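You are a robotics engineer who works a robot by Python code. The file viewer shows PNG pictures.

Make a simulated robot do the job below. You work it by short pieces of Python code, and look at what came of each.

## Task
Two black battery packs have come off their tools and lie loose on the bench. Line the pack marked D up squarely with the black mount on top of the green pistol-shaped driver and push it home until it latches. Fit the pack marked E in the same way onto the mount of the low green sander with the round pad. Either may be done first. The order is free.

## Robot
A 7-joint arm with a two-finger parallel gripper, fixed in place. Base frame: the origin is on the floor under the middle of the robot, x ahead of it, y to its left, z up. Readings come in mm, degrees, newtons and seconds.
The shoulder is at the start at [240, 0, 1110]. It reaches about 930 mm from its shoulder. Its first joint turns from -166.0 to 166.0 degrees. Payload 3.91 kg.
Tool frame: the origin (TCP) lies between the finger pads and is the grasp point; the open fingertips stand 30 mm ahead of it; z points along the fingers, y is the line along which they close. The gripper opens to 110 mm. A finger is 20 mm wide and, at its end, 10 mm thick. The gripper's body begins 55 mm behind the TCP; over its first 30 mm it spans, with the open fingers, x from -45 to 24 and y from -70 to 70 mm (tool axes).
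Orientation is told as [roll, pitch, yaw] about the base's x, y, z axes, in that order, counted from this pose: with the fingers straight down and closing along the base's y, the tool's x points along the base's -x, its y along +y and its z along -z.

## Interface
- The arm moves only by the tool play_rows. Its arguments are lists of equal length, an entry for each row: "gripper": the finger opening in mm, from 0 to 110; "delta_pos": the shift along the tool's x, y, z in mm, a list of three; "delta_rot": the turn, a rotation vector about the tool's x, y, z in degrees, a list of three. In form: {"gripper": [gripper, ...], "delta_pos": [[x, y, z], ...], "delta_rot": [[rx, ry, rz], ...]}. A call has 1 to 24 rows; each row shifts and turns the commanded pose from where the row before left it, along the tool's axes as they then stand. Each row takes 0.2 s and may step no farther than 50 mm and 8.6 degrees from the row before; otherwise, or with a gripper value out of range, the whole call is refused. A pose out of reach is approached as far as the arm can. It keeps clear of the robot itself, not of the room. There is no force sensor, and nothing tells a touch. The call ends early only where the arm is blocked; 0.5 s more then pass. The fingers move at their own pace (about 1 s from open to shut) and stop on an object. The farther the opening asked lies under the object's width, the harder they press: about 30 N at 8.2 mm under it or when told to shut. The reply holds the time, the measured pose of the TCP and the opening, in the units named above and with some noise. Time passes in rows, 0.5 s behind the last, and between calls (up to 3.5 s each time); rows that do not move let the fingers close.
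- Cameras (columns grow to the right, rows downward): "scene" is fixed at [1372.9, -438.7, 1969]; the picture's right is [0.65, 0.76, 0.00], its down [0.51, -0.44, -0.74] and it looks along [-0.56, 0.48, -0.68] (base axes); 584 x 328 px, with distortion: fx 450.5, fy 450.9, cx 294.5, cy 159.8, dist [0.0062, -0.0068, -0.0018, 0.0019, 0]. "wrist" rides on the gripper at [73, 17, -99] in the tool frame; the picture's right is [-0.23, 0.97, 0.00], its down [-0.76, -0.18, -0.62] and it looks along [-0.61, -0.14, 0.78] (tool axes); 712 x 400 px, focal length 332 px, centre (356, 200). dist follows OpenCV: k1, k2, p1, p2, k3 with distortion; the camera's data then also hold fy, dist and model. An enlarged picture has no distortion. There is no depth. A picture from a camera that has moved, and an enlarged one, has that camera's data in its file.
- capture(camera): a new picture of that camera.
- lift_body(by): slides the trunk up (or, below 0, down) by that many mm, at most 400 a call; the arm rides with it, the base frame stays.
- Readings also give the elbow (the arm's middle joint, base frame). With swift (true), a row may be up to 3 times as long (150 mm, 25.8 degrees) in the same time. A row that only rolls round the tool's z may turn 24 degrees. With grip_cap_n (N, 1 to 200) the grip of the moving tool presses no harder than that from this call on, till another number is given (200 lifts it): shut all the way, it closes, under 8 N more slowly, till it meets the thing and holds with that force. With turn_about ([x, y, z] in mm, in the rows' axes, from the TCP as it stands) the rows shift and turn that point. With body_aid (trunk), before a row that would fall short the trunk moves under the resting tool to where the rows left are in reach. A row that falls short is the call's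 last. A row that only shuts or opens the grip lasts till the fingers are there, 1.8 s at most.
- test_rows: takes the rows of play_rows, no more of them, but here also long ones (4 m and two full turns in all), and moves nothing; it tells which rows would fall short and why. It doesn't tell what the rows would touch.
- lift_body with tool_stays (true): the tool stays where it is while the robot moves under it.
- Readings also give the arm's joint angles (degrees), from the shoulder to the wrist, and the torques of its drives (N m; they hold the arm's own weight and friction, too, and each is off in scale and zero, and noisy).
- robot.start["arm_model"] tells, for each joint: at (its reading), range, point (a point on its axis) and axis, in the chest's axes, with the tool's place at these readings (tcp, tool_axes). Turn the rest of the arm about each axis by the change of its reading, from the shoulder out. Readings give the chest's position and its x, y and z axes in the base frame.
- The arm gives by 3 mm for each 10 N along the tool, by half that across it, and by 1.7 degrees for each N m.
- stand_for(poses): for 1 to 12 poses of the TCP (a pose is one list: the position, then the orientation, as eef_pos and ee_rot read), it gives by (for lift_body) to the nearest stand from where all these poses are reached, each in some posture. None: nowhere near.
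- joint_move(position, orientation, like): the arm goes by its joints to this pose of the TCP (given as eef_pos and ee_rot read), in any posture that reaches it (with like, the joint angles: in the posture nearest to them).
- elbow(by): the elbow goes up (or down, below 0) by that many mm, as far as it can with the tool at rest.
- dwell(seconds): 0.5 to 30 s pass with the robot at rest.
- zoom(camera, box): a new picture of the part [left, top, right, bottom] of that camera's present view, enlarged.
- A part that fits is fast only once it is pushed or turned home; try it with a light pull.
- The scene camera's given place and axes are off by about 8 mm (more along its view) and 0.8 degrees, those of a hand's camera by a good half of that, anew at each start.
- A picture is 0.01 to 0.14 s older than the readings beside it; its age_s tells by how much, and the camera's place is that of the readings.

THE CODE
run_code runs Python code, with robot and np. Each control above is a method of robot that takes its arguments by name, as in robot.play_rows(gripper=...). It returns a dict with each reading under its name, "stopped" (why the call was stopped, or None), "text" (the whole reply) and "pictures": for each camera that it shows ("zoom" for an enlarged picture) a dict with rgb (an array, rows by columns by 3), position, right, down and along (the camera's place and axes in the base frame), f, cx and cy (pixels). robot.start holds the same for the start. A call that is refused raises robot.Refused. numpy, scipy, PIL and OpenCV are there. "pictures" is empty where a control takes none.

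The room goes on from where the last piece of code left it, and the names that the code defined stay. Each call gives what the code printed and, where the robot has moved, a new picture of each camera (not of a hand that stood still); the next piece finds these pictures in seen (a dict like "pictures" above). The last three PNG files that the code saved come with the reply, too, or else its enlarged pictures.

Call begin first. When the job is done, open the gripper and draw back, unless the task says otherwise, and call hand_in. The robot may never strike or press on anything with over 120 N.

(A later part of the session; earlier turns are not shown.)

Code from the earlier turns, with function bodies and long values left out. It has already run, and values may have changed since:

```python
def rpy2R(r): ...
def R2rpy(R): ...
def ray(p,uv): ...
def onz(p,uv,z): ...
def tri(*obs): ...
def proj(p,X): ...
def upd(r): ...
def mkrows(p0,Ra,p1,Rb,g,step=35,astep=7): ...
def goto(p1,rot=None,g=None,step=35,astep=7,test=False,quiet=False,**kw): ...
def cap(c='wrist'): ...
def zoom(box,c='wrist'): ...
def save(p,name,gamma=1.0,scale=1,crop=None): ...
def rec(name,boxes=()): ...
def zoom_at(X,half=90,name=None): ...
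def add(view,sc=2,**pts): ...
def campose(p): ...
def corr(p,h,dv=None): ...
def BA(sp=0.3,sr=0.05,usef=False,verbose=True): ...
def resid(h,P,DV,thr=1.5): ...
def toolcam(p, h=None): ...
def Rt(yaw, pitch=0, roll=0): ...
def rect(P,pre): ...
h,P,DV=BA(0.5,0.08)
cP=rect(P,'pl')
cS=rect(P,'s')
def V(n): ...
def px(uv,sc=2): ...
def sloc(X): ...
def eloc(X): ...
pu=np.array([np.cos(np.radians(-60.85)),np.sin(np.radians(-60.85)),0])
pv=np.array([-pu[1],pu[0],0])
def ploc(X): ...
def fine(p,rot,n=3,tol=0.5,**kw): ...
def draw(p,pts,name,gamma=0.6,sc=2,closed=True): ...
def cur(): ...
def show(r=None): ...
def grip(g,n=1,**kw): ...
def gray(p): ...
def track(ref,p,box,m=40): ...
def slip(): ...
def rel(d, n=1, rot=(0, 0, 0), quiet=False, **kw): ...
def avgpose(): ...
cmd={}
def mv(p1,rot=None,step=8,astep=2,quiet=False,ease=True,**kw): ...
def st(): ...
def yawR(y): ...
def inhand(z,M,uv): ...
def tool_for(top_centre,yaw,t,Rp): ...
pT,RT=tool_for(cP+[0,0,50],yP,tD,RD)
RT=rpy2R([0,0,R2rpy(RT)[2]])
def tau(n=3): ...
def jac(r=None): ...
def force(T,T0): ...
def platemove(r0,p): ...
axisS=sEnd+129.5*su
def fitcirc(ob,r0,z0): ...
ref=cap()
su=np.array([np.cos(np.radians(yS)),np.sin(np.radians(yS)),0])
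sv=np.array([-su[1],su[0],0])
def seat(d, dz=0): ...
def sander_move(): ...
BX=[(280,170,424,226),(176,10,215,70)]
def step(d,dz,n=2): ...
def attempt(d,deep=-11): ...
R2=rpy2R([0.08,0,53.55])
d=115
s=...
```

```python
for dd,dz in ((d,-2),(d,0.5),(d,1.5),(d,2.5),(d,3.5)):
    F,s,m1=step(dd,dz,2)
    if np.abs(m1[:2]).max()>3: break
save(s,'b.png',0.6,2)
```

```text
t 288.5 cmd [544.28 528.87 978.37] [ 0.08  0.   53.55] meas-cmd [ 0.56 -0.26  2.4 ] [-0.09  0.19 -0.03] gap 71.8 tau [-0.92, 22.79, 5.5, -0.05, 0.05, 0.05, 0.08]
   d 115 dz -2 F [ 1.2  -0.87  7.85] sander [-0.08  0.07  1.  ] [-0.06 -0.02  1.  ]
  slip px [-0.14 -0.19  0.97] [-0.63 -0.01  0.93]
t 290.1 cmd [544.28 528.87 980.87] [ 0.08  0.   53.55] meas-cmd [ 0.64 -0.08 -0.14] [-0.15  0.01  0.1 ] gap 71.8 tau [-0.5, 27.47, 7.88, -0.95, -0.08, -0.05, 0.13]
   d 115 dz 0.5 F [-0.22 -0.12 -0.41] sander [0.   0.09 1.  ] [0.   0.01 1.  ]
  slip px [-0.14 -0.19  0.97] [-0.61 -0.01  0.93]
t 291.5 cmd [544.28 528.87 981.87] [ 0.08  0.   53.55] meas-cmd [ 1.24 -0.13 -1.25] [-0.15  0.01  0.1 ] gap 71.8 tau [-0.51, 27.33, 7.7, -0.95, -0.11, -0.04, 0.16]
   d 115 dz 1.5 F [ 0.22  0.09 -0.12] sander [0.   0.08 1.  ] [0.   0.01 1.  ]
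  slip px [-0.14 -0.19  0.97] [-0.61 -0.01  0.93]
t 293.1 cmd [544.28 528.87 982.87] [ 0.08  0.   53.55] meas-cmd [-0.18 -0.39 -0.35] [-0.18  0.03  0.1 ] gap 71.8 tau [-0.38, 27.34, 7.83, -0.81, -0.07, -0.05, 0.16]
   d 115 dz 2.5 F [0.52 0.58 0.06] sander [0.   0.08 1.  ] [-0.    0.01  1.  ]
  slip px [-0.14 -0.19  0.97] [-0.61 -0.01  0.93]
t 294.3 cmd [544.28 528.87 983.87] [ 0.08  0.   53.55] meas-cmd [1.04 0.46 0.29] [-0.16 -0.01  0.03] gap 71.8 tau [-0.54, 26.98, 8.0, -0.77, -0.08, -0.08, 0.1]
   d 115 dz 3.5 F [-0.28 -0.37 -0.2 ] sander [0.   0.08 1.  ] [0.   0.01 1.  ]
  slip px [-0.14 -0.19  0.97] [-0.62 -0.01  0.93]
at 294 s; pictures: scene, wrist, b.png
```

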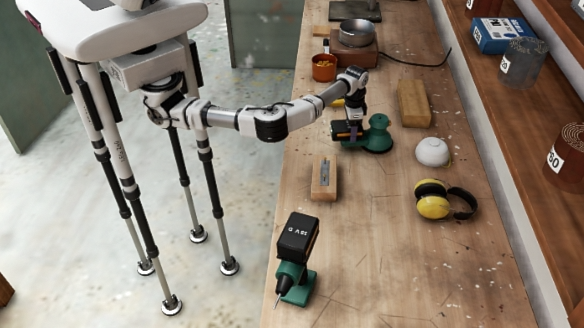

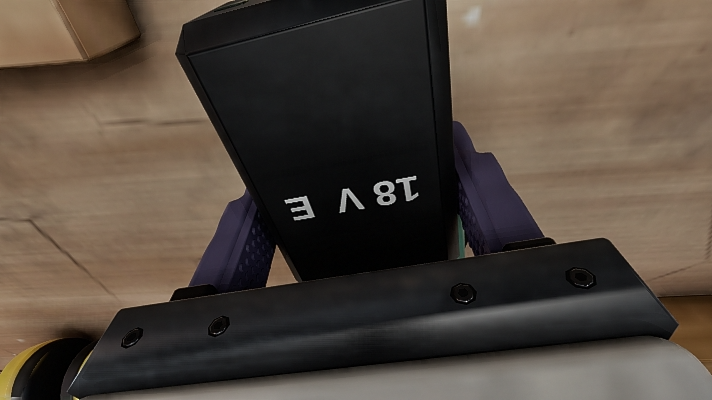

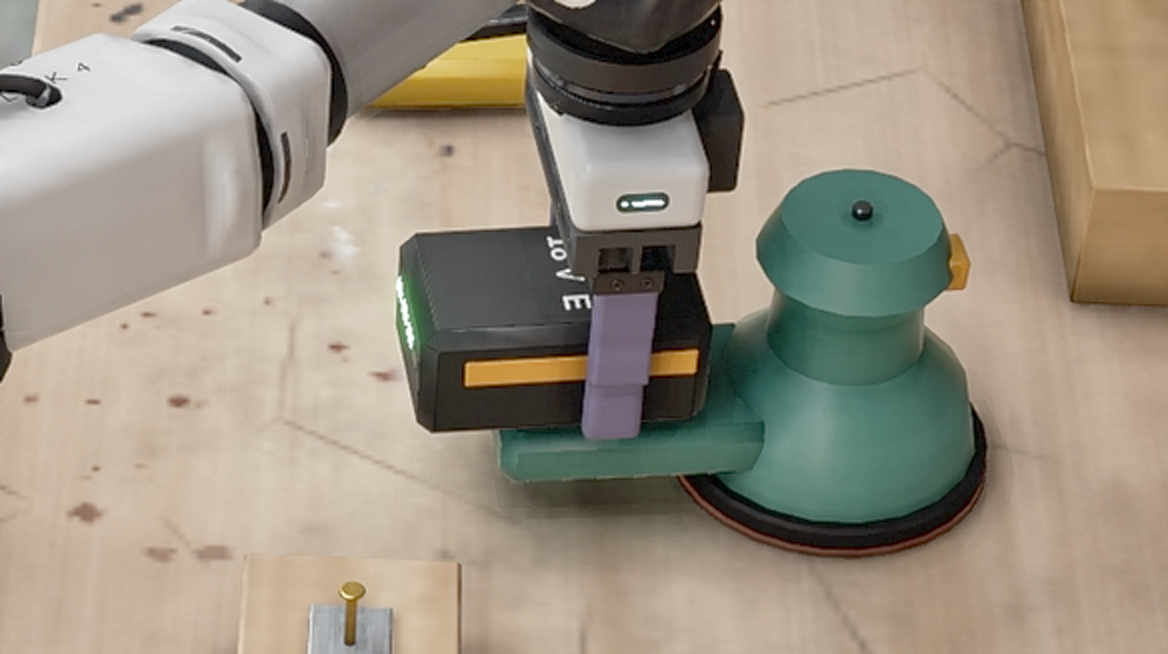

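```python
R2=rpy2R([0.08,0,53.4])
mv(seat(125,40)[0],R2,step=5);upd(robot.dwell(seconds=1.5));slip()
d=110.7
mv(seat(d,12)[0],R2,step=5)
mv(seat(d,3.5)[0],R2,step=2);T0=tau(4);print(T0)
for dd,dz in ((d,1.5),(d,0.5),(d,-0.5),(d,-1.5),(d,-3),(d,-5)):
    F,s,m1=step(dd,dz,2)
    if abs(F@su)>16 or np.abs(m1[:2]).max()>5 or abs(track(ref,cap(),BX[0])[1])>2: break
save(s,'a.png',0.6,2)
```

```text
t 296.7 cmd [ 538.27  520.88 1020.37] [ 0.08  0.   53.4 ] meas-cmd [0.22 0.69 1.11] [-0.17 -0.02  0.25] gap 71.8 tau [-0.78, 26.44, 7.56, -1.89, -0.02, 0.02, 0.1]
  slip px [-0.14 -0.19  0.97] [ 0.   -0.    0.81]
t 300.3 cmd [546.86 532.3  992.37] [ 0.08  0.   53.4 ] meas-cmd [-0.77 -0.1   0.66] [-0.2   0.02  0.18] gap 71.8 tau [-0.23, 28.59, 7.97, -0.92, -0.1, -0.04, 0.16]
t 301.9 cmd [546.86 532.3  983.87] [ 0.08  0.   53.4 ] meas-cmd [ 0.1  -0.16  0.62] [-0.2  -0.02  0.21] gap 71.8 tau [-0.59, 27.84, 7.55, -1.17, -0.08, -0.06, 0.18]
[-0.59 27.71  7.74 -0.84 -0.12 -0.07  0.14]
t 305.7 cmd [546.86 532.3  981.87] [ 0.08  0.   53.4 ] meas-cmd [ 0.78  1.28 -0.59] [-0.14  0.01  0.23] gap 71.8 tau [-0.79, 27.44, 7.43, -0.59, -0.06, -0.07, 0.2]
   d 110.7 dz 1.5 F [0.77 0.09 0.18] sander [-0.    0.08  1.  ] [-0.01  0.01  1.  ]
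  slip px [-0.14 -0.19  0.97] [-0.6  -0.03  0.93]
t 307.0 cmd [546.86 532.3  980.87] [ 0.08  0.   53.4 ] meas-cmd [0.97 0.25 1.05] [-0.17  0.03  0.19] gap 71.8 tau [-0.41, 27.49, 7.93, -0.78, -0.08, -0.03, 0.17]
   d 110.7 dz 0.5 F [0.11 0.23 0.24] sander [-0.    0.08  1.  ] [-0.01  0.01  1.  ]
  slip px [-0.14 -0.19  0.97] [-0.59 -0.02  0.93]
t 308.5 cmd [546.86 532.3  979.87] [ 0.08  0.   53.4 ] meas-cmd [0.87 0.41 1.35] [-0.13  0.12  0.22] gap 71.8 tau [-0.72, 27.01, 7.37, -0.34, -0.07, 0.01, 0.12]
   d 110.7 dz -0.5 F [ 1.04 -0.18  1.25] sander [-0.02  0.08  1.  ] [-0.03  0.    1.  ]
  slip px [-0.14 -0.19  0.97] [-0.61 -0.04  0.93]
t 309.9 cmd [546.86 532.3  978.87] [ 0.08  0.   53.4 ] meas-cmd [0.9  0.48 2.27] [-0.13  0.18  0.27] gap 71.8 tau [-0.56, 25.16, 6.27, -0.57, -0.16, -0.05, 0.09]
   d 110.7 dz -1.5 F [ 0.41 -0.21  4.65] sander [-0.03  0.1   0.99] [-0.09 -0.04  1.  ]
  slip px [-0.14 -0.19  0.97] [-0.61 -0.04  0.93]
t 311.3 cmd [546.86 532.3  977.37] [ 0.08  0.   53.4 ] meas-cmd [0.86 0.48 3.78] [-0.13  0.18  0.26] gap 71.8 tau [-0.66, 23.19, 5.51, -0.16, -0.12, -0.04, 0.14]
   d 110.7 dz -3 F [ 0.72 -0.33  7.5 ] sander [-0.07  0.09  0.99] [-0.07 -0.    1.  ]
  slip px [-0.14 -0.19  0.97] [-0.6  -0.04  0.93]
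t 313.0 cmd [546.86 532.3  975.37] [ 0.08  0.   53.4 ] meas-cmd [-0.79  0.83  5.13] [-0.14  0.09  0.38] gap 71.8 tau [0.03, 21.41, 4.61, -0.04, -0.32, 0.01, 0.2]
   d 110.7 dz -5 F [ 0.19  0.31 11.48] sander [-0.28 -0.02  0.99] [-0.16 -0.08  1.  ]
  slip px [-0.14 -0.19  0.97] [-0.6  -0.06  0.93]
at 313 s; pictures: scene, wrist, a.png
```

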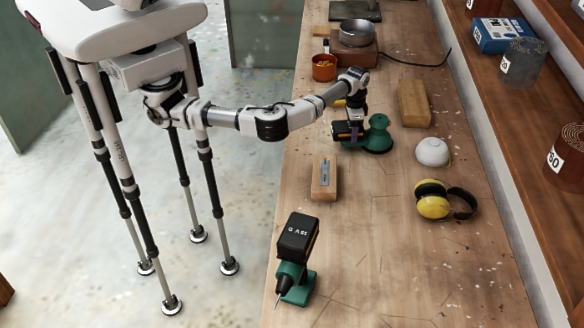

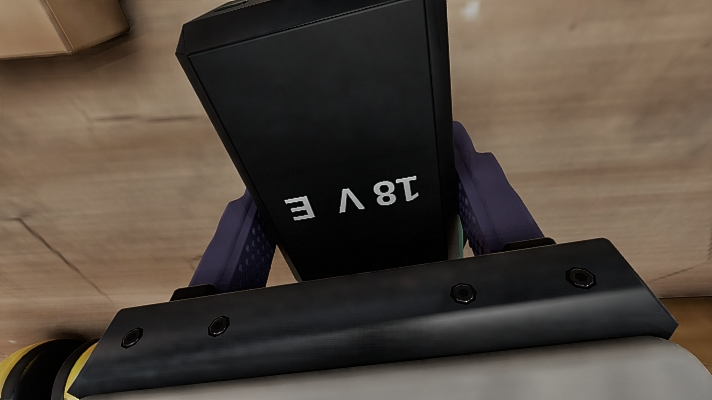

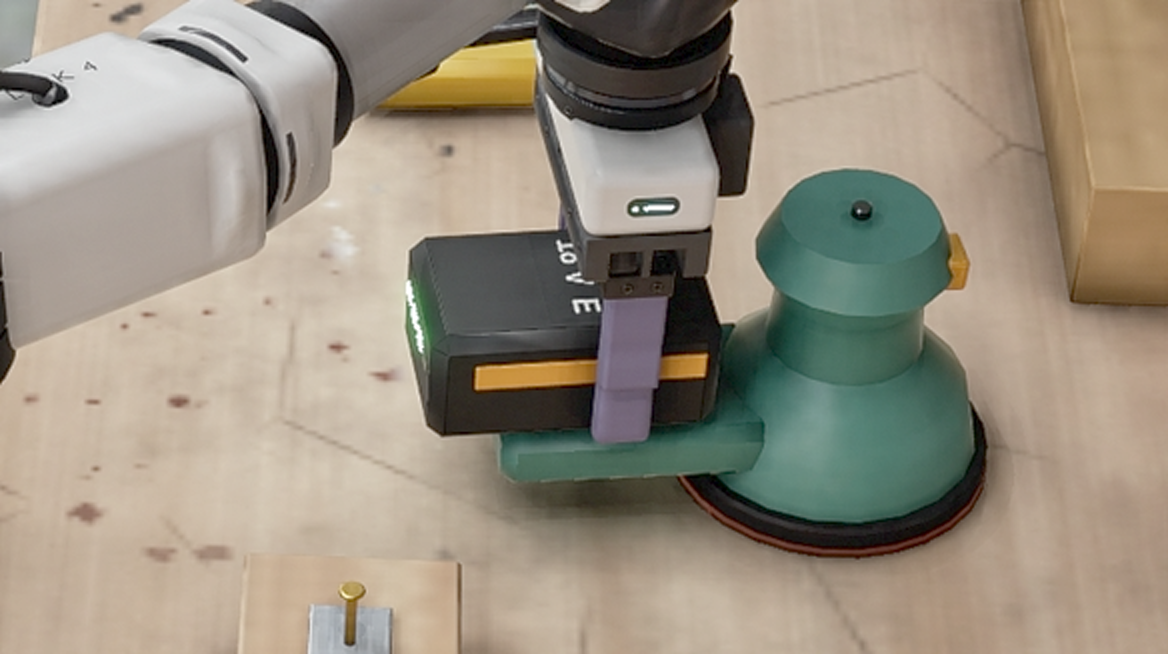

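```python
for dd,dz in ((d,-8),(d-0.3,-11),(d-0.6,-14),(d-0.9,-17)):
    F,s,m1=step(dd,dz,2)
    if abs(F@su)>16 or np.abs(m1[:2]).max()>5 or abs(track(ref,cap(),BX[0])[1])>2: break
save(s,'a.png',0.6,2)
for dd,dz in ((d-0.3,-9),(d,-2),(d,0),(d,1),(d,1.7)):
    F,s,m1=step(dd,dz,3)
save(s,'b.png',0.6,2)
```

```text
t 314.5 cmd [546.86 532.3  972.37] [ 0.08  0.   53.4 ] meas-cmd [-0.85  0.25  7.84] [-0.01 -0.2   0.42] gap 71.8 tau [-0.25, 18.03, 2.81, -0.37, -0.27, -0.07, 0.2]
   d 110.7 dz -8 F [-0.83 -0.21 17.45] sander [-0.9  -0.4   0.99] [-0.4  -0.3   0.99]
  slip px [-0.14 -0.19  0.97] [-0.59 -0.03  0.93]
t 316.6 cmd [547.04 532.54 969.37] [ 0.08  0.   53.4 ] meas-cmd [-1.03  0.08 10.92] [-0.01 -0.19  0.41] gap 71.8 tau [-0.08, 15.08, 1.48, -0.9, -0.76, -0.5, 0.14]
   d 110.4 dz -11 F [-4.26 -0.85 23.55] sander [-0.84 -0.38  0.99] [-0.37 -0.26  0.99]
  slip px [-0.14 -0.19  0.97] [-0.61 -0.03  0.93]
t 318.8 cmd [547.22 532.78 966.37] [ 0.08  0.   53.4 ] meas-cmd [-1.54  0.18 13.52] [-0.04 -0.48  0.22] gap 71.8 tau [0.35, 11.71, 0.03, -0.83, -0.79, -0.58, 0.2]
   d 110.10000000000001 dz -14 F [-5.11 -1.   29.92] sander [-1.7  -0.88  0.99] [ 0.16 -0.61  0.99]
  slip px [-0.13 -0.18  0.97] [-0.6  -0.03  0.93]
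t 320.9 cmd [547.4  533.02 963.37] [ 0.08  0.   53.4 ] meas-cmd [-1.62 -0.41 16.37] [-0.08 -0.66  0.07] gap 71.7 tau [0.04, 8.75, -1.59, -1.41, -0.99, -0.67, 0.18]
   d 109.8 dz -17 F [-7.2  -1.31 35.58] sander [-2.19 -1.06  0.99] [-0.1  -0.84  0.99]
  slip px [-0.14 -0.18  0.97] [-0.65 -0.05  0.93]
t 324.1 cmd [547.04 532.54 971.37] [ 0.08  0.   53.4 ] meas-cmd [-1.03  0.85  8.86] [-0.02 -0.09  0.15] gap 71.7 tau [0.43, 17.25, 2.57, -1.19, -0.62, -0.36, 0.24]
   d 110.4 dz -9 F [-3.47 -0.19 19.6 ] sander [-0.73 -0.26  0.99] [-0.25 -0.17  1.  ]
  slip px [-0.13 -0.18  0.97] [-0.65 -0.06  0.93]
t 327.3 cmd [546.86 532.3  978.37] [ 0.08  0.   53.4 ] meas-cmd [-0.05  1.53  1.79] [-0.05  0.19  0.36] gap 71.7 tau [0.91, 24.97, 5.6, -1.2, -0.36, 0.26, 0.39]
   d 110.7 dz -2 F [0.42 2.41 5.21] sander [-0.05  0.1   0.99] [-0.01  0.04  1.  ]
  slip px [-0.13 -0.17  0.97] [-0.64 -0.04  0.93]
t 329.5 cmd [546.86 532.3  980.37] [ 0.08  0.   53.4 ] meas-cmd [ 0.05  1.55 -0.23] [-0.05  0.26  0.4 ] gap 71.7 tau [1.51, 27.18, 6.86, -1.46, -0.35, 0.36, 0.41]
   d 110.7 dz 0 F [0.59 3.08 1.14] sander [0.01 0.11 1.  ] [-0.    0.05  1.  ]
  slip px [-0.12 -0.17  0.97] [-0.62 -0.02  0.93]
t 331.5 cmd [546.86 532.3  981.37] [ 0.08  0.   53.4 ] meas-cmd [ 0.08  1.51 -1.24] [0.   0.26 0.52] gap 71.7 tau [1.42, 28.04, 7.61, -2.04, -0.24, 0.45, 0.42]
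   d 110.7 dz 1 F [ 0.17  3.28 -0.26] sander [0.03 0.11 1.  ] [0.06 0.07 1.  ]
  slip px [-0.12 -0.17  0.97] [-0.63 -0.02  0.93]
t 333.3 cmd [546.86 532.3  982.07] [ 0.08  0.   53.4 ] meas-cmd [ 0.08  1.47 -1.94] [0.01 0.26 0.52] gap 71.7 tau [2.23, 28.18, 7.7, -1.59, -0.32, 0.28, 0.35]
   d 110.7 dz 1.7 F [ 1.02  3.79 -1.18] sander [0.03 0.11 1.  ] [0.05 0.07 1.  ]
  slip px [-0.11 -0.16  0.97] [-0.63 -0.01  0.93]
at 333 s; pictures: scene, wrist, a.png, b.png
```

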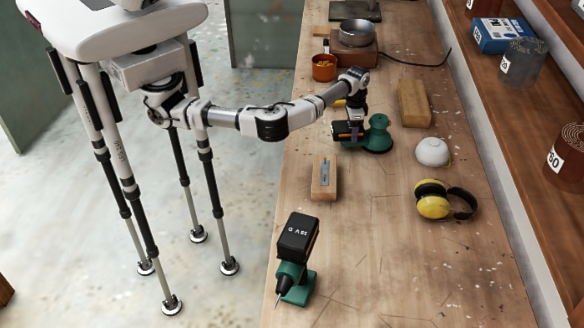

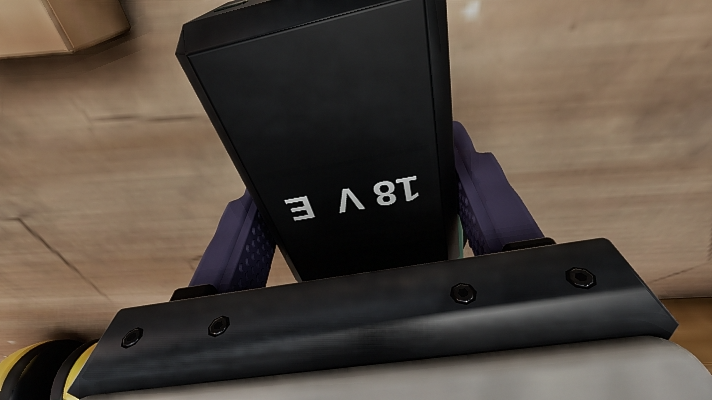

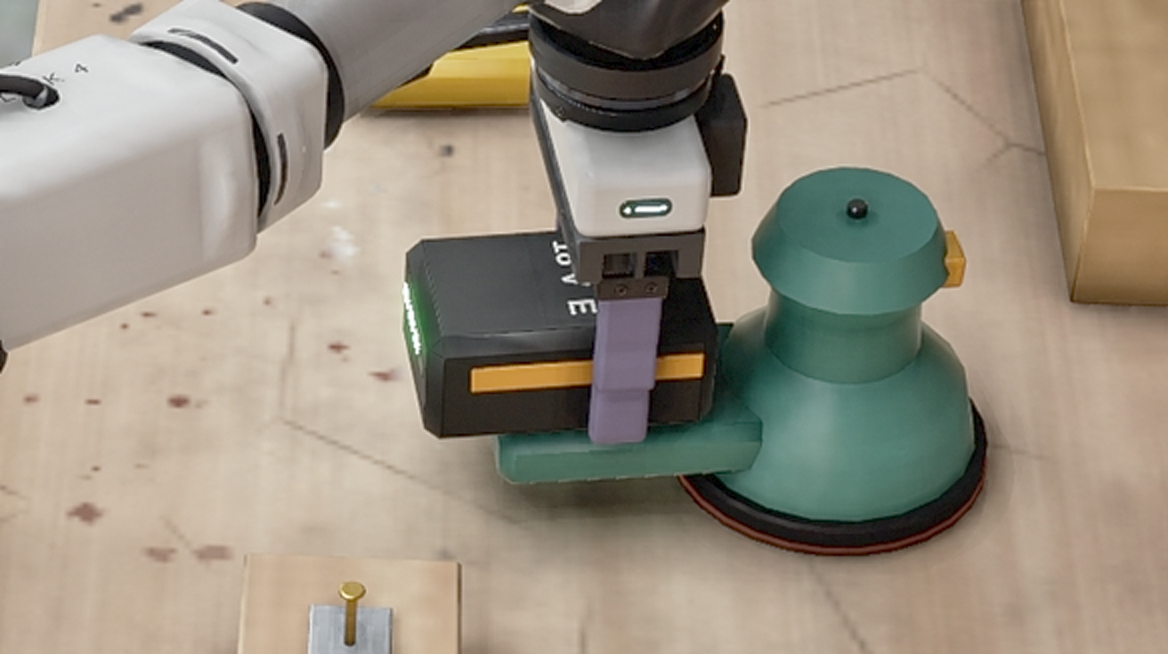

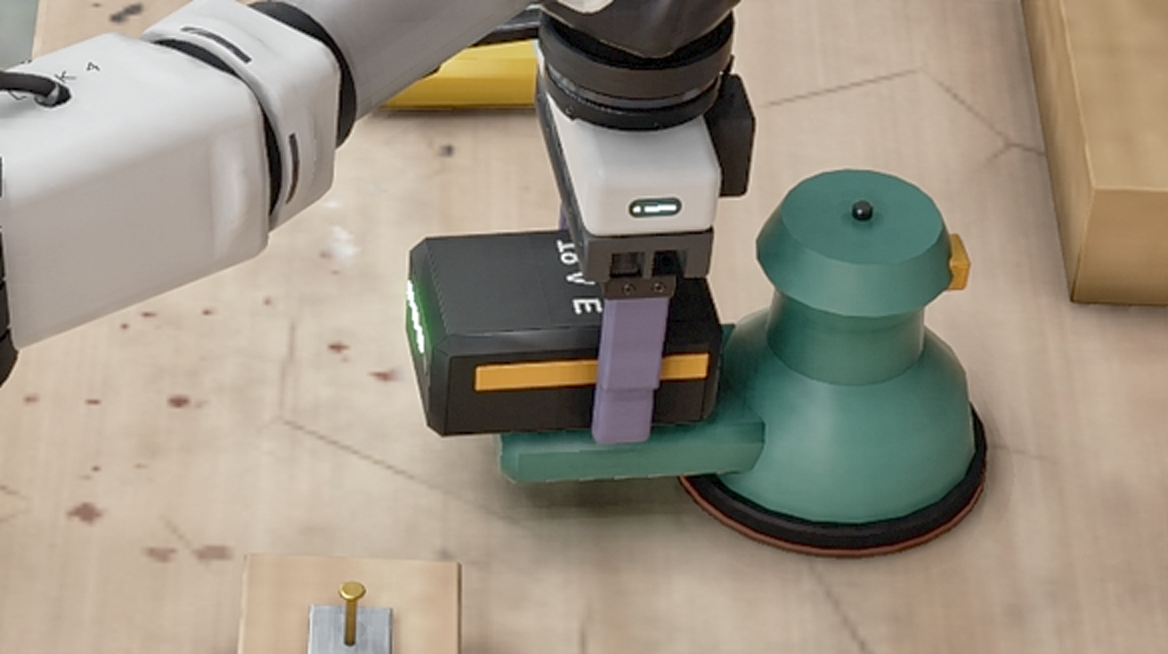

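```python
R2=rpy2R([0.08,0,53.9])
def step2(off,dz,n=3):
    mv(seat(d,dz)[0]+off,R2,step=1.5,quiet=True);T=tau(n);st();F=force(T,T0);s,m1,m2=sander_move();print('   dz',dz,'F',np.array([F@su,F@sv,F[2]]),'sander',m1,m2,'T',T-T0)
    return F,s,m1
off=0.5*sv
F,s,m1=step2(off,0.5)
for dz in (1.5,2.2,2.8,3.4,4.0):
    F,s,m1=step2(off,dz)
    if np.abs(m1[:2]).max()>3: break
slip()
save(s,'b.png',0.6,2)
```

```text
t 335.5 cmd [546.46 532.61 980.87] [ 0.08  0.   53.9 ] meas-cmd [ 0.8   0.91 -1.16] [-0.09  0.34  0.2 ] gap 72.0 tau [-0.03, 28.3, 8.24, -2.69, -0.22, 0.28, 0.31]
   dz 0.5 F [-2.06  1.63 -0.71] sander [0.   0.07 1.  ] [0.04 0.04 1.  ] T [ 0.96  0.78  0.08 -1.37 -0.29  0.23  0.23]
t 337.5 cmd [546.46 532.61 981.87] [ 0.08  0.   53.9 ] meas-cmd [ 1.02  1.27 -2.18] [-0.09  0.32  0.08] gap 71.8 tau [-0.02, 29.96, 8.99, -1.59, -0.05, -0.04, -0.06]
   dz 1.5 F [-0.85  1.69 -4.37] sander [0.68 0.21 0.99] [0.78 0.09 1.  ] T [ 1.25  2.48  1.27 -0.62 -0.3  -0.19 -0.16]
t 339.3 cmd [546.46 532.61 982.57] [ 0.08  0.   53.9 ] meas-cmd [ 0.96  1.28 -2.89] [-0.13  0.27  0.02] gap 71.8 tau [-0.62, 29.78, 9.2, -1.87, 0.17, 0.07, -0.01]
   dz 2.2 F [-0.27  0.94 -4.06] sander [0.57 0.15 0.99] [0.69 0.06 0.99] T [ 0.69  2.13  1.3  -0.42 -0.01 -0.09 -0.16]
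t 341.2 cmd [546.46 532.61 983.17] [ 0.08  0.   53.9 ] meas-cmd [ 1.25  0.36 -2.85] [-0.14  0.43  0.01] gap 71.8 tau [0.07, 32.55, 9.52, -2.24, -0.69, -0.41, 0.17]
   dz 2.8 F [-2.79  1.27 -7.  ] sander [0.66 0.24 0.99] [0.72 0.09 0.99] T [ 0.66  4.55  1.76 -1.27 -0.54 -0.28  0.04]
t 343.0 cmd [546.46 532.61 983.77] [ 0.08  0.   53.9 ] meas-cmd [ 0.5   1.01 -2.57] [-0.05  0.63 -0.03] gap 71.8 tau [-0.12, 33.38, 10.04, -1.83, -0.56, -0.3, 0.14]
   dz 3.4 F [-1.37  1.18 -9.2 ] sander [1.09 0.1  0.99] [0.78 0.04 1.  ] T [ 0.53  5.53  2.34 -0.78 -0.46 -0.23  0.05]
t 344.8 cmd [546.46 532.61 984.37] [ 0.08  0.   53.9 ] meas-cmd [ 0.46  0.96 -3.17] [-0.05  0.63 -0.03] gap 71.8 tau [-0.32, 32.98, 9.78, -1.96, -0.51, -0.29, 0.19]
   dz 4.0 F [-2.04  1.08 -8.81] sander [1.1  0.11 0.99] [0.8  0.06 1.  ] T [ 0.45  5.41  2.28 -1.08 -0.39 -0.23  0.05]
  slip px [-0.18 -0.34  0.95] [-0.6  -0.1   0.93]
at 345 s; pictures: scene, wrist, b.png
```

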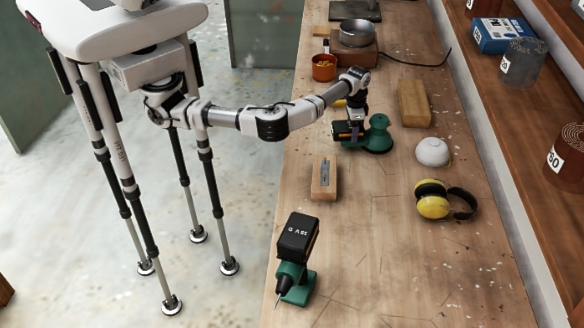

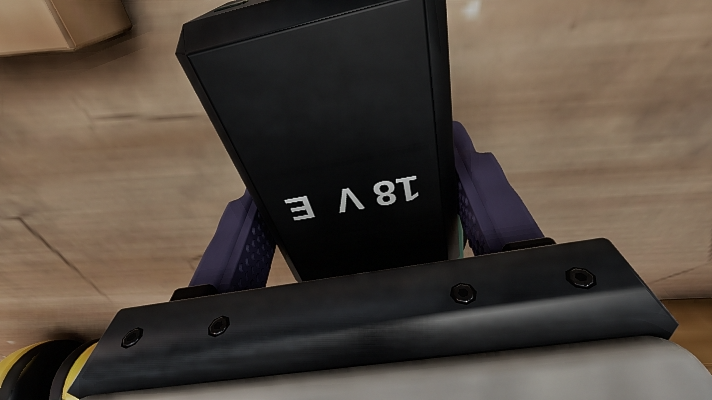

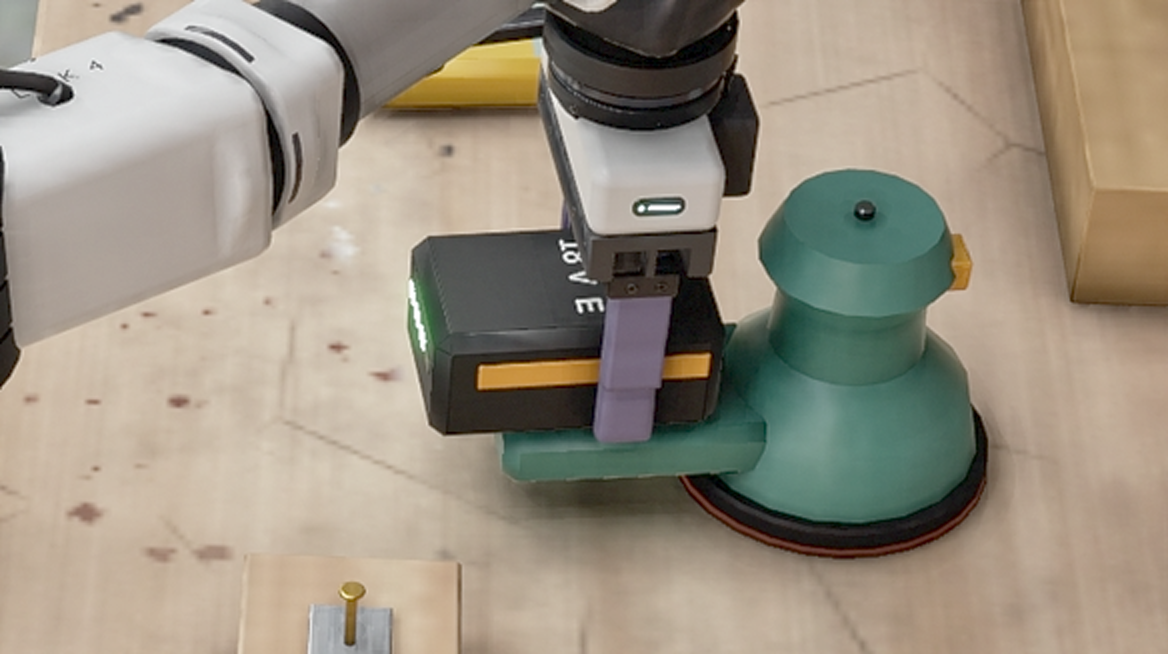

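```python
off=0.5*sv+0.3*su
F,s,m1=step2(off,0,1)
for k,dz in ((0.3,-9),(0.9,-17),(1.3,-20),(1.6,-22.5)):
    F,s,m1=step2(off+k*su,dz,2);p=slip()
    if abs(F@su)>18 or np.abs(m1[:2]).max()>6 or abs(track(ref,p,BX[0])[1])>2: break
save(s,'a.png',0.6,2)
F,s,m1=step2(off+0.3*su,-9,1)
F,s,m1=step2(off,0,2)
for dz in (3,4.5,6):
    F,s,m1=step2(off,dz,2);p=slip()
    if np.abs(m1[:2]).max()>5 or abs(track(ref,p,BX[0])[1])>2: break
save(s,'b.png',0.6,2)
```

```text
t 346.4 cmd [546.64 532.85 980.37] [ 0.08  0.   53.9 ] meas-cmd [ 0.62  0.18 -0.66] [-0.09  0.46  0.07] gap 71.7 tau [-0.26, 29.49, 7.75, -1.41, -0.4, -0.06, 0.28]
   dz 0 F [-0.95  0.94 -2.15] sander [0.52 0.32 0.98] [0.81 0.13 0.99] T [ 0.33  1.78  0.01 -0.57 -0.28  0.01  0.14]
t 349.3 cmd [546.82 533.08 971.37] [ 0.08  0.   53.9 ] meas-cmd [-0.31 -0.34  9.8 ] [-0.09  0.06 -0.25] gap 72.1 tau [-0.79, 17.62, 3.26, -0.05, -0.26, -0.41, 0.06]
   dz -9 F [-1.47 -1.66 18.36] sander [-0.25 -0.14  0.99] [0.31 0.04 0.99] T [ -0.23 -10.15  -4.69   0.81  -0.13  -0.33  -0.07]
  slip px [-0.21 -0.49  0.93] [-0.16 -0.57  0.92]
t 352.0 cmd [547.19 533.56 963.37] [ 0.08  0.   53.9 ] meas-cmd [-0.54 -1.37 16.52] [-0.1  -0.28 -0.26] gap 72.1 tau [-1.43, 10.34, -0.18, -0.41, -0.79, -1.01, -0.06]
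   dz -17 F [-6.66 -3.64 32.57] sander [-1.13 -0.76  0.99] [-0.1  -0.35  0.99] T [ -0.7  -17.44  -7.88   0.35  -0.66  -0.97  -0.2 ]
  slip px [-0.21 -0.48  0.93] [-0.17 -0.61  0.93]
t 354.1 cmd [547.43 533.88 960.37] [ 0.08  0.   53.9 ] meas-cmd [-1.23 -1.07 19.02] [-0.08 -0.3  -0.08] gap 72.1 tau [-0.76, 7.48, -1.38, -1.37, -1.33, -1.21, -0.01]
   dz -20 F [-9.61 -3.26 37.86] sander [-1.19 -0.84  0.99] [ 0.73 -0.69  0.99] T [ -0.15 -19.9   -9.24  -0.37  -1.23  -1.17  -0.14]
  slip px [-0.23  0.19  0.96] [-1.88 -0.19  0.93]
t 355.7 cmd [547.61 534.12 957.87] [ 0.08  0.   53.9 ] meas-cmd [-2.17 -0.68 19.61] [-0.1  -0.38 -0.26] gap 71.9 tau [-0.97, 7.8, -1.41, -0.97, -1.18, -1.38, -0.03]
   dz -22.5 F [-8.67 -3.83 37.68] sander [-1.74 -1.23  0.99] [ 0.29 -0.78  0.99] T [ -0.44 -20.    -9.1    0.18  -1.07  -1.31  -0.18]
  slip px [-0.45  3.3   0.87] [-6.89 -0.64  0.93]
t 358.8 cmd [546.82 533.08 971.37] [ 0.08  0.   53.9 ] meas-cmd [-0.56 -0.38  5.65] [-0.09  0.18 -0.04] gap 71.9 tau [-0.53, 21.26, 4.52, -0.33, -0.31, -0.29, 0.12]
   dz -9 F [-0.92 -0.71 11.87] sander [-0.63 -0.67  0.98] [-0.04 -0.31  0.99] T [ 0.06 -6.45 -3.22  0.51 -0.19 -0.22 -0.02]
t 361.9 cmd [546.64 532.85 980.37] [ 0.08  0.   53.9 ] meas-cmd [ 1.48  0.12 -3.32] [-0.07  0.73  0.11] gap 71.9 tau [-0.33, 33.84, 10.31, -2.41, -0.62, -0.31, 0.22]
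   dz 0 F [-2.44  1.15 -9.59] sander [0.34 0.15 0.99] [0.39 0.26 0.99] T [ 0.32  6.05  2.33 -1.33 -0.48 -0.13  0.09]
t 363.4 cmd [546.64 532.85 983.37] [ 0.08  0.   53.9 ] meas-cmd [ 1.24  0.73 -4.26] [-0.05  0.94  0.  ] gap 71.7 tau [-0.4, 34.78, 11.02, -0.69, -0.29, -0.2, 0.19]
   dz 3 F [  1.6    0.92 -12.97] sander [1.66 0.16 0.99] [0.78 0.06 0.99] T [ 0.2   7.18  3.22  0.27 -0.18 -0.14  0.04]
  slip px [-0.56  3.76  0.87] [-7.28 -0.24  0.93]
at 363 s; pictures: scene, wrist, a.png, b.png
```

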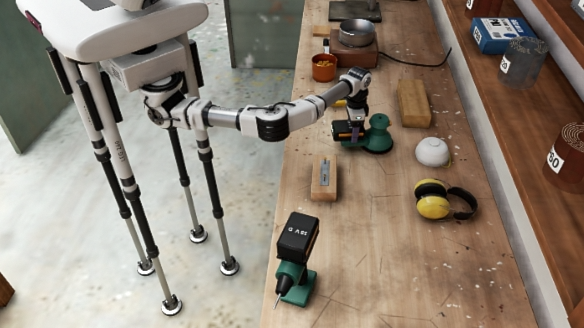

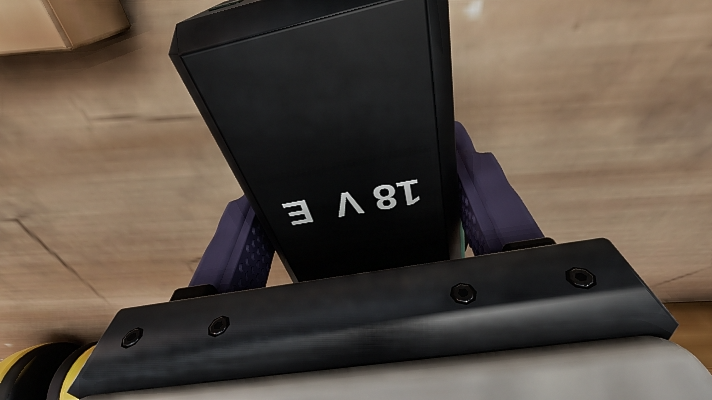

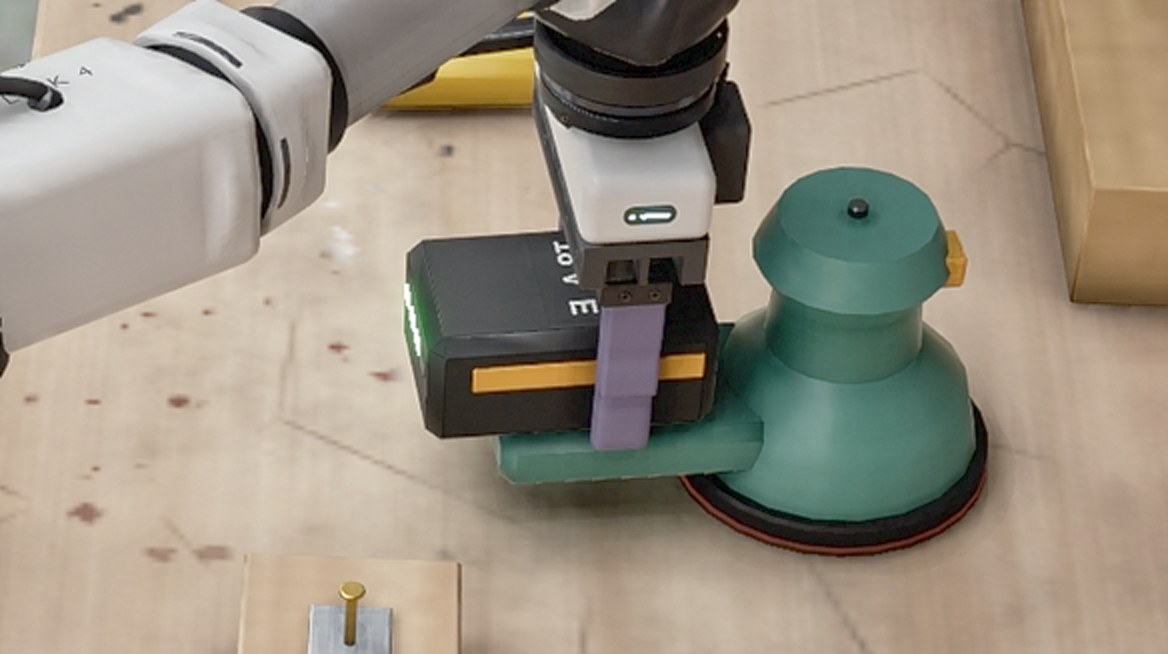

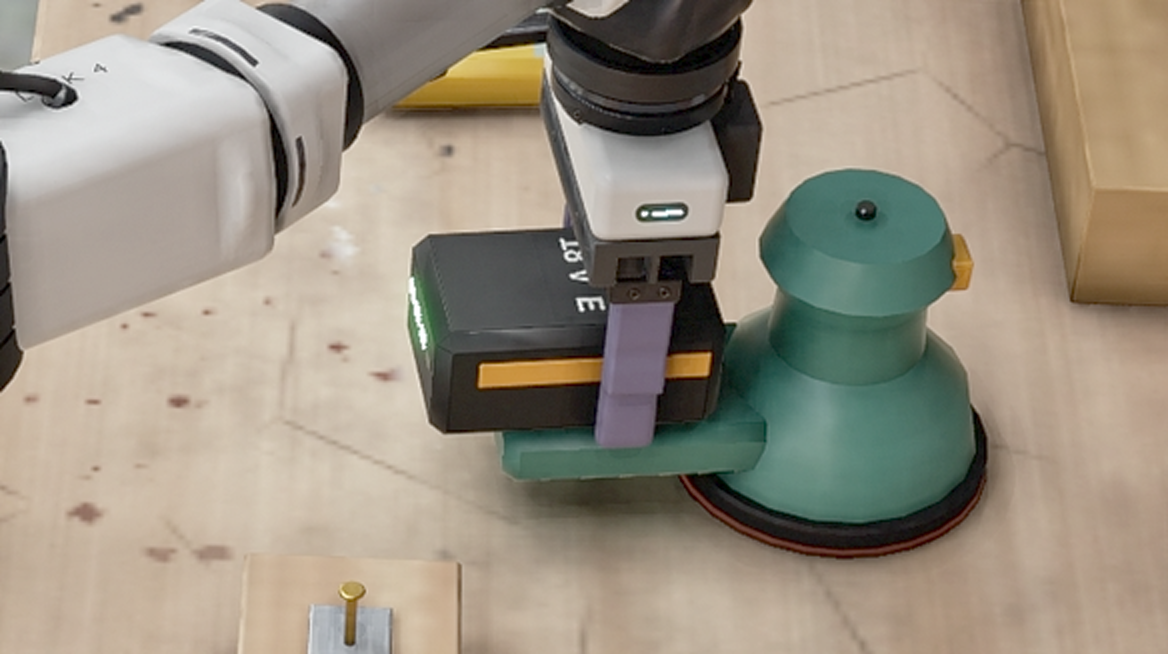

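```python
F,s,m1=step2(off+0.5*su,-4.3,2)
grip(82);grip(100)
p0=cmd['p'].copy()
mv([p0[0],p0[1],1010],step=6)
mv([p0[0]-10*su[0],p0[1]-10*su[1],1090],step=15)
upd(robot.dwell(seconds=1))
s,m1,m2=sander_move();print(m1,m2);save(s,'a.png',0.6,2)
cs=axisS-110*su;cs[2]=cS[2]+50
z=zoom_at(cs,140,'efin');draw(corr(z,h),[([cs+a*su+b*sv for a,b in ((-49,-30),(-49,30),(49,30),(49,-30))],(255,0,0))],'b.png',0.5)
```

```text
t 366.0 cmd [546.94 533.24 976.07] [ 0.08  0.   53.9 ] meas-cmd [0.13 0.37 1.5 ] [-0.08  0.33  0.07] gap 71.7 tau [-0.59, 25.7, 6.15, -0.27, -0.26, -0.07, 0.18]
   dz -4.3 F [0.96 0.09 4.07] sander [0.2  0.51 0.99] [-0.26  0.59  0.99] T [ 0.17 -2.13 -1.56  0.78 -0.16 -0.13  0.06]
t 366.8 pos [547.0, 532.1, 975.4] campos [547.58 533.76 974.91] [-0.12 -0.08 53.91] gap 82.1 
  q [-22.6, 95.3, -93.3, 74.8, -84.1, 88.2, -136.7] tau [-0.07, 25.33, 6.38, -0.37, -0.21, -0.19, 0.17]
t 367.6 pos [547.0, 532.1, 975.3] campos [547.51 533.8  974.95] [-0.12 -0.11 53.91] gap 99.8 
  q [-22.6, 95.3, -93.3, 74.9, -84.1, 88.2, -136.7] tau [-1.08, 24.91, 6.45, -0.7, -0.13, -0.12, 0.13]
t 369.6 cmd [ 546.94  533.24 1010.  ] [ 0.08  0.   53.9 ] meas-cmd [ 0.33 -1.87  0.66] [-0.1  -0.01  0.  ] gap 99.8 tau [-0.23, 25.11, 6.4, -1.5, -0.17, -0.06, 0.11]
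t 371.5 cmd [ 540.93  525.25 1090.  ] [ 0.08  0.   53.9 ] meas-cmd [ 1.32 -0.04  0.27] [-0.12 -0.11  0.09] gap 99.8 tau [-0.29, 24.53, 6.21, -1.82, -0.11, -0.04, 0.1]
[0.27 0.53 0.98] [0.66 0.29 0.99]
at 373 s; pictures: scene, wrist, a.png, b.png
```

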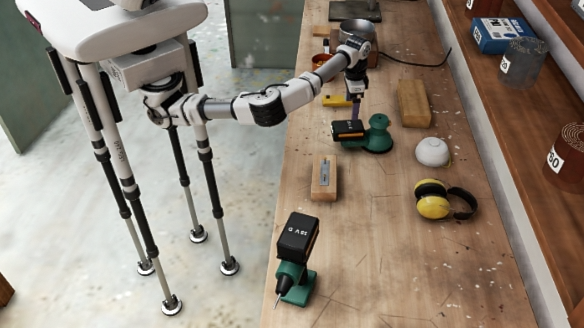

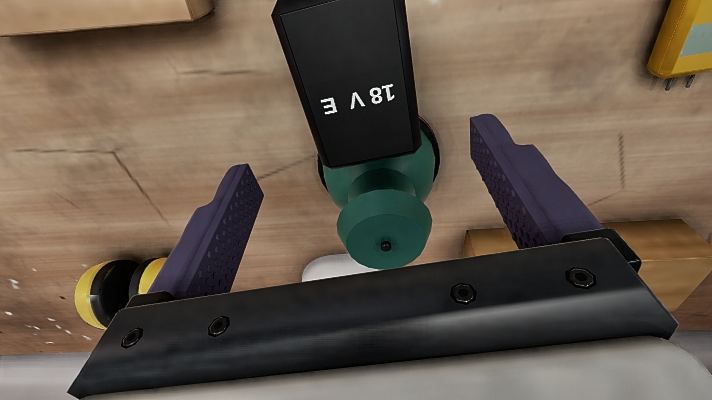

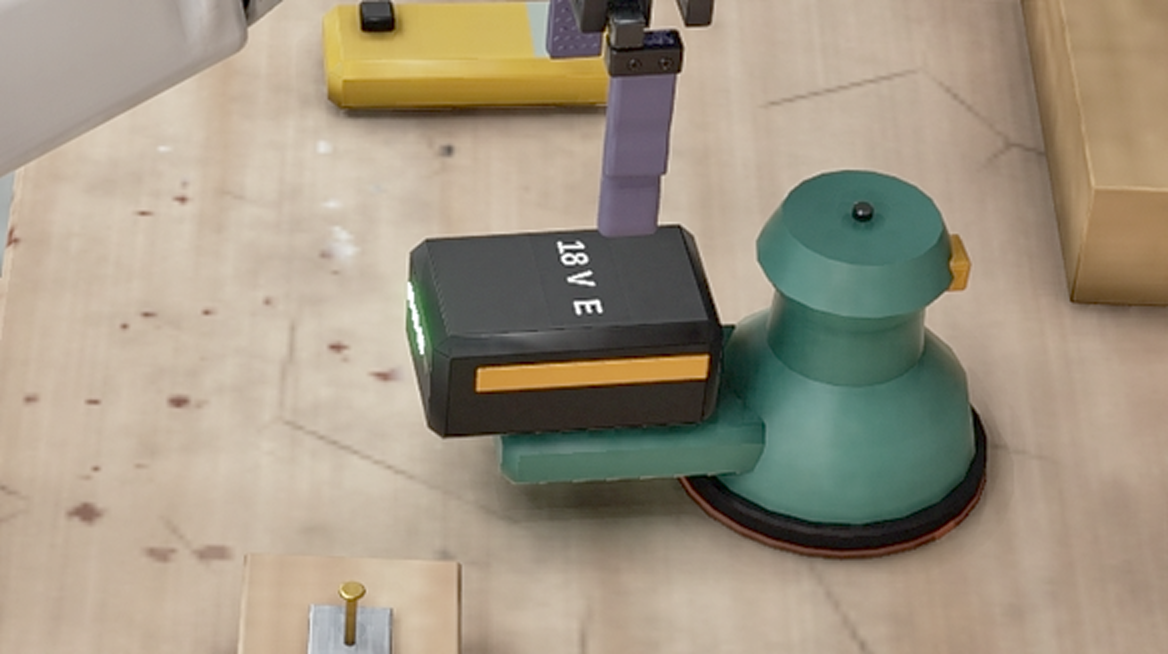

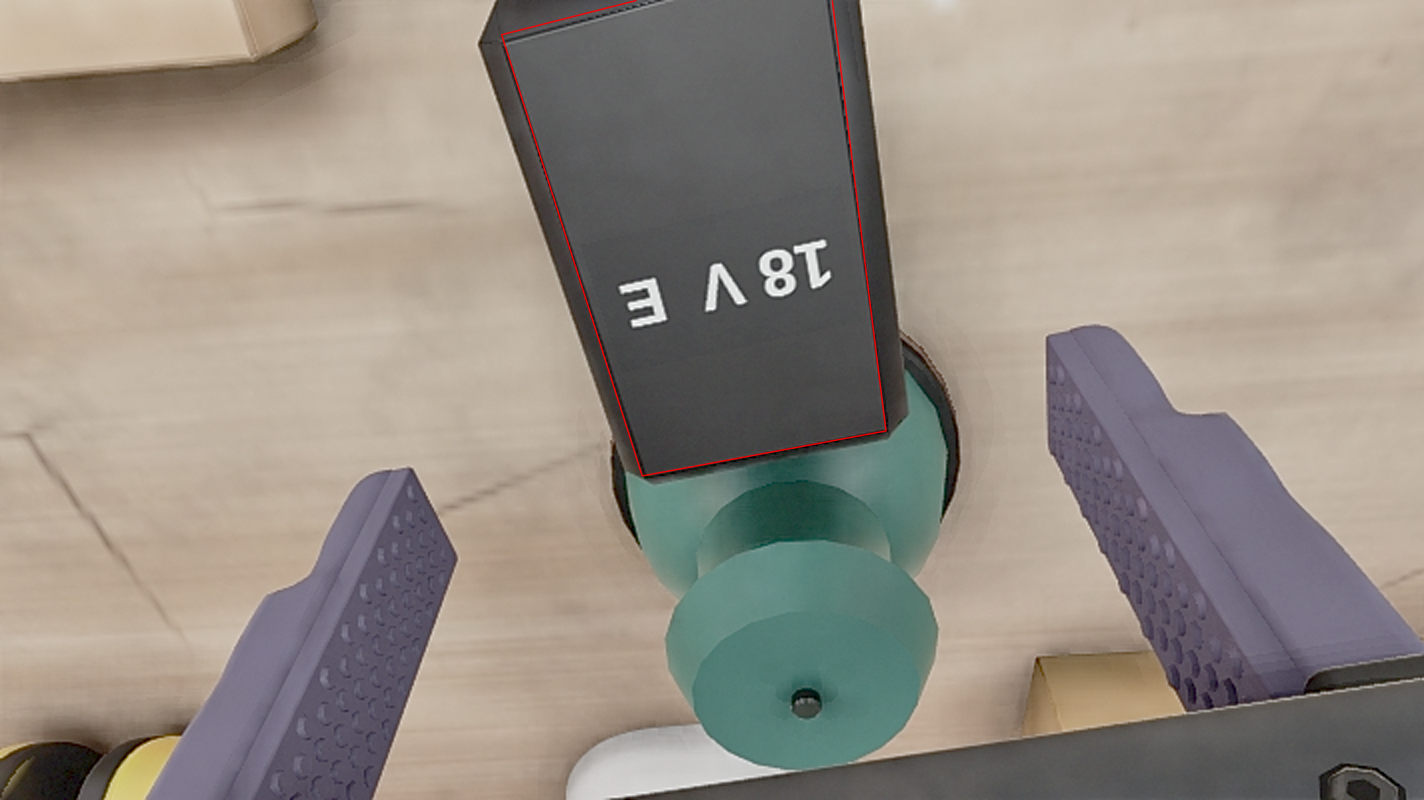

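```python
mv([560,480,1180],step=20)
mv([760,170,1220],[0,0,-45],step=25,astep=6)
mv([pT[0],pT[1],1220],RT,step=20,astep=4)
mv([pT[0],pT[1],1200],RT,step=10)
upd(robot.dwell(seconds=0.5));st()
z=zoom_at(cP+[0,0,50],130,'dfin2');draw(corr(z,h),[([cP+a*pu+b*pv+[0,0,50] for a,b in ((-49,-30),(-49,30),(49,30),(49,-30))],(255,0,0))],'a.png',0.5)
```

```text
t 374.6 cmd [ 560.  480. 1180.] [ 0.08  0.   53.9 ] meas-cmd [ 0.89 -0.24  0.09] [-0.04 -0.09  0.09] gap 99.8 tau [-0.7, 23.45, 5.83, -2.53, -0.17, -0.06, 0.08]
t 378.9 cmd [ 760.  170. 1220.] [  0.   0. -45.] meas-cmd [ 1.69 -1.38  0.07] [ 0.1  -0.06 -0.12] gap 99.8 tau [-0.09, 21.76, 5.65, -3.15, -0.28, -0.2, 0.19]
t 382.0 cmd [ 867.36   -0.99 1220.  ] [  0.     0.   -60.69] meas-cmd [ 1.02 -1.25  0.18] [-0.23 -0.07 -0.26] gap 99.8 tau [-0.61, 26.32, 4.43, -1.68, -0.19, -0.1, 0.16]
t 382.8 cmd [ 867.36   -0.99 1200.  ] [  0.     0.   -60.69] meas-cmd [ 0.83 -0.81 -0.6 ] [-0.21 -0.12 -0.24] gap 99.8 tau [-0.47, 25.73, 4.9, -1.81, -0.16, -0.17, 0.22]
t 383.3 cmd [ 867.36   -0.99 1200.  ] [  0.     0.   -60.69] meas-cmd [ 0.73 -0.69 -0.22] [-0.21 -0.11 -0.23] gap 99.8 tau [-0.79, 26.53, 4.8, -2.2, -0.15, -0.11, 0.13]
at 383 s; pictures: scene, wrist, a.png
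```

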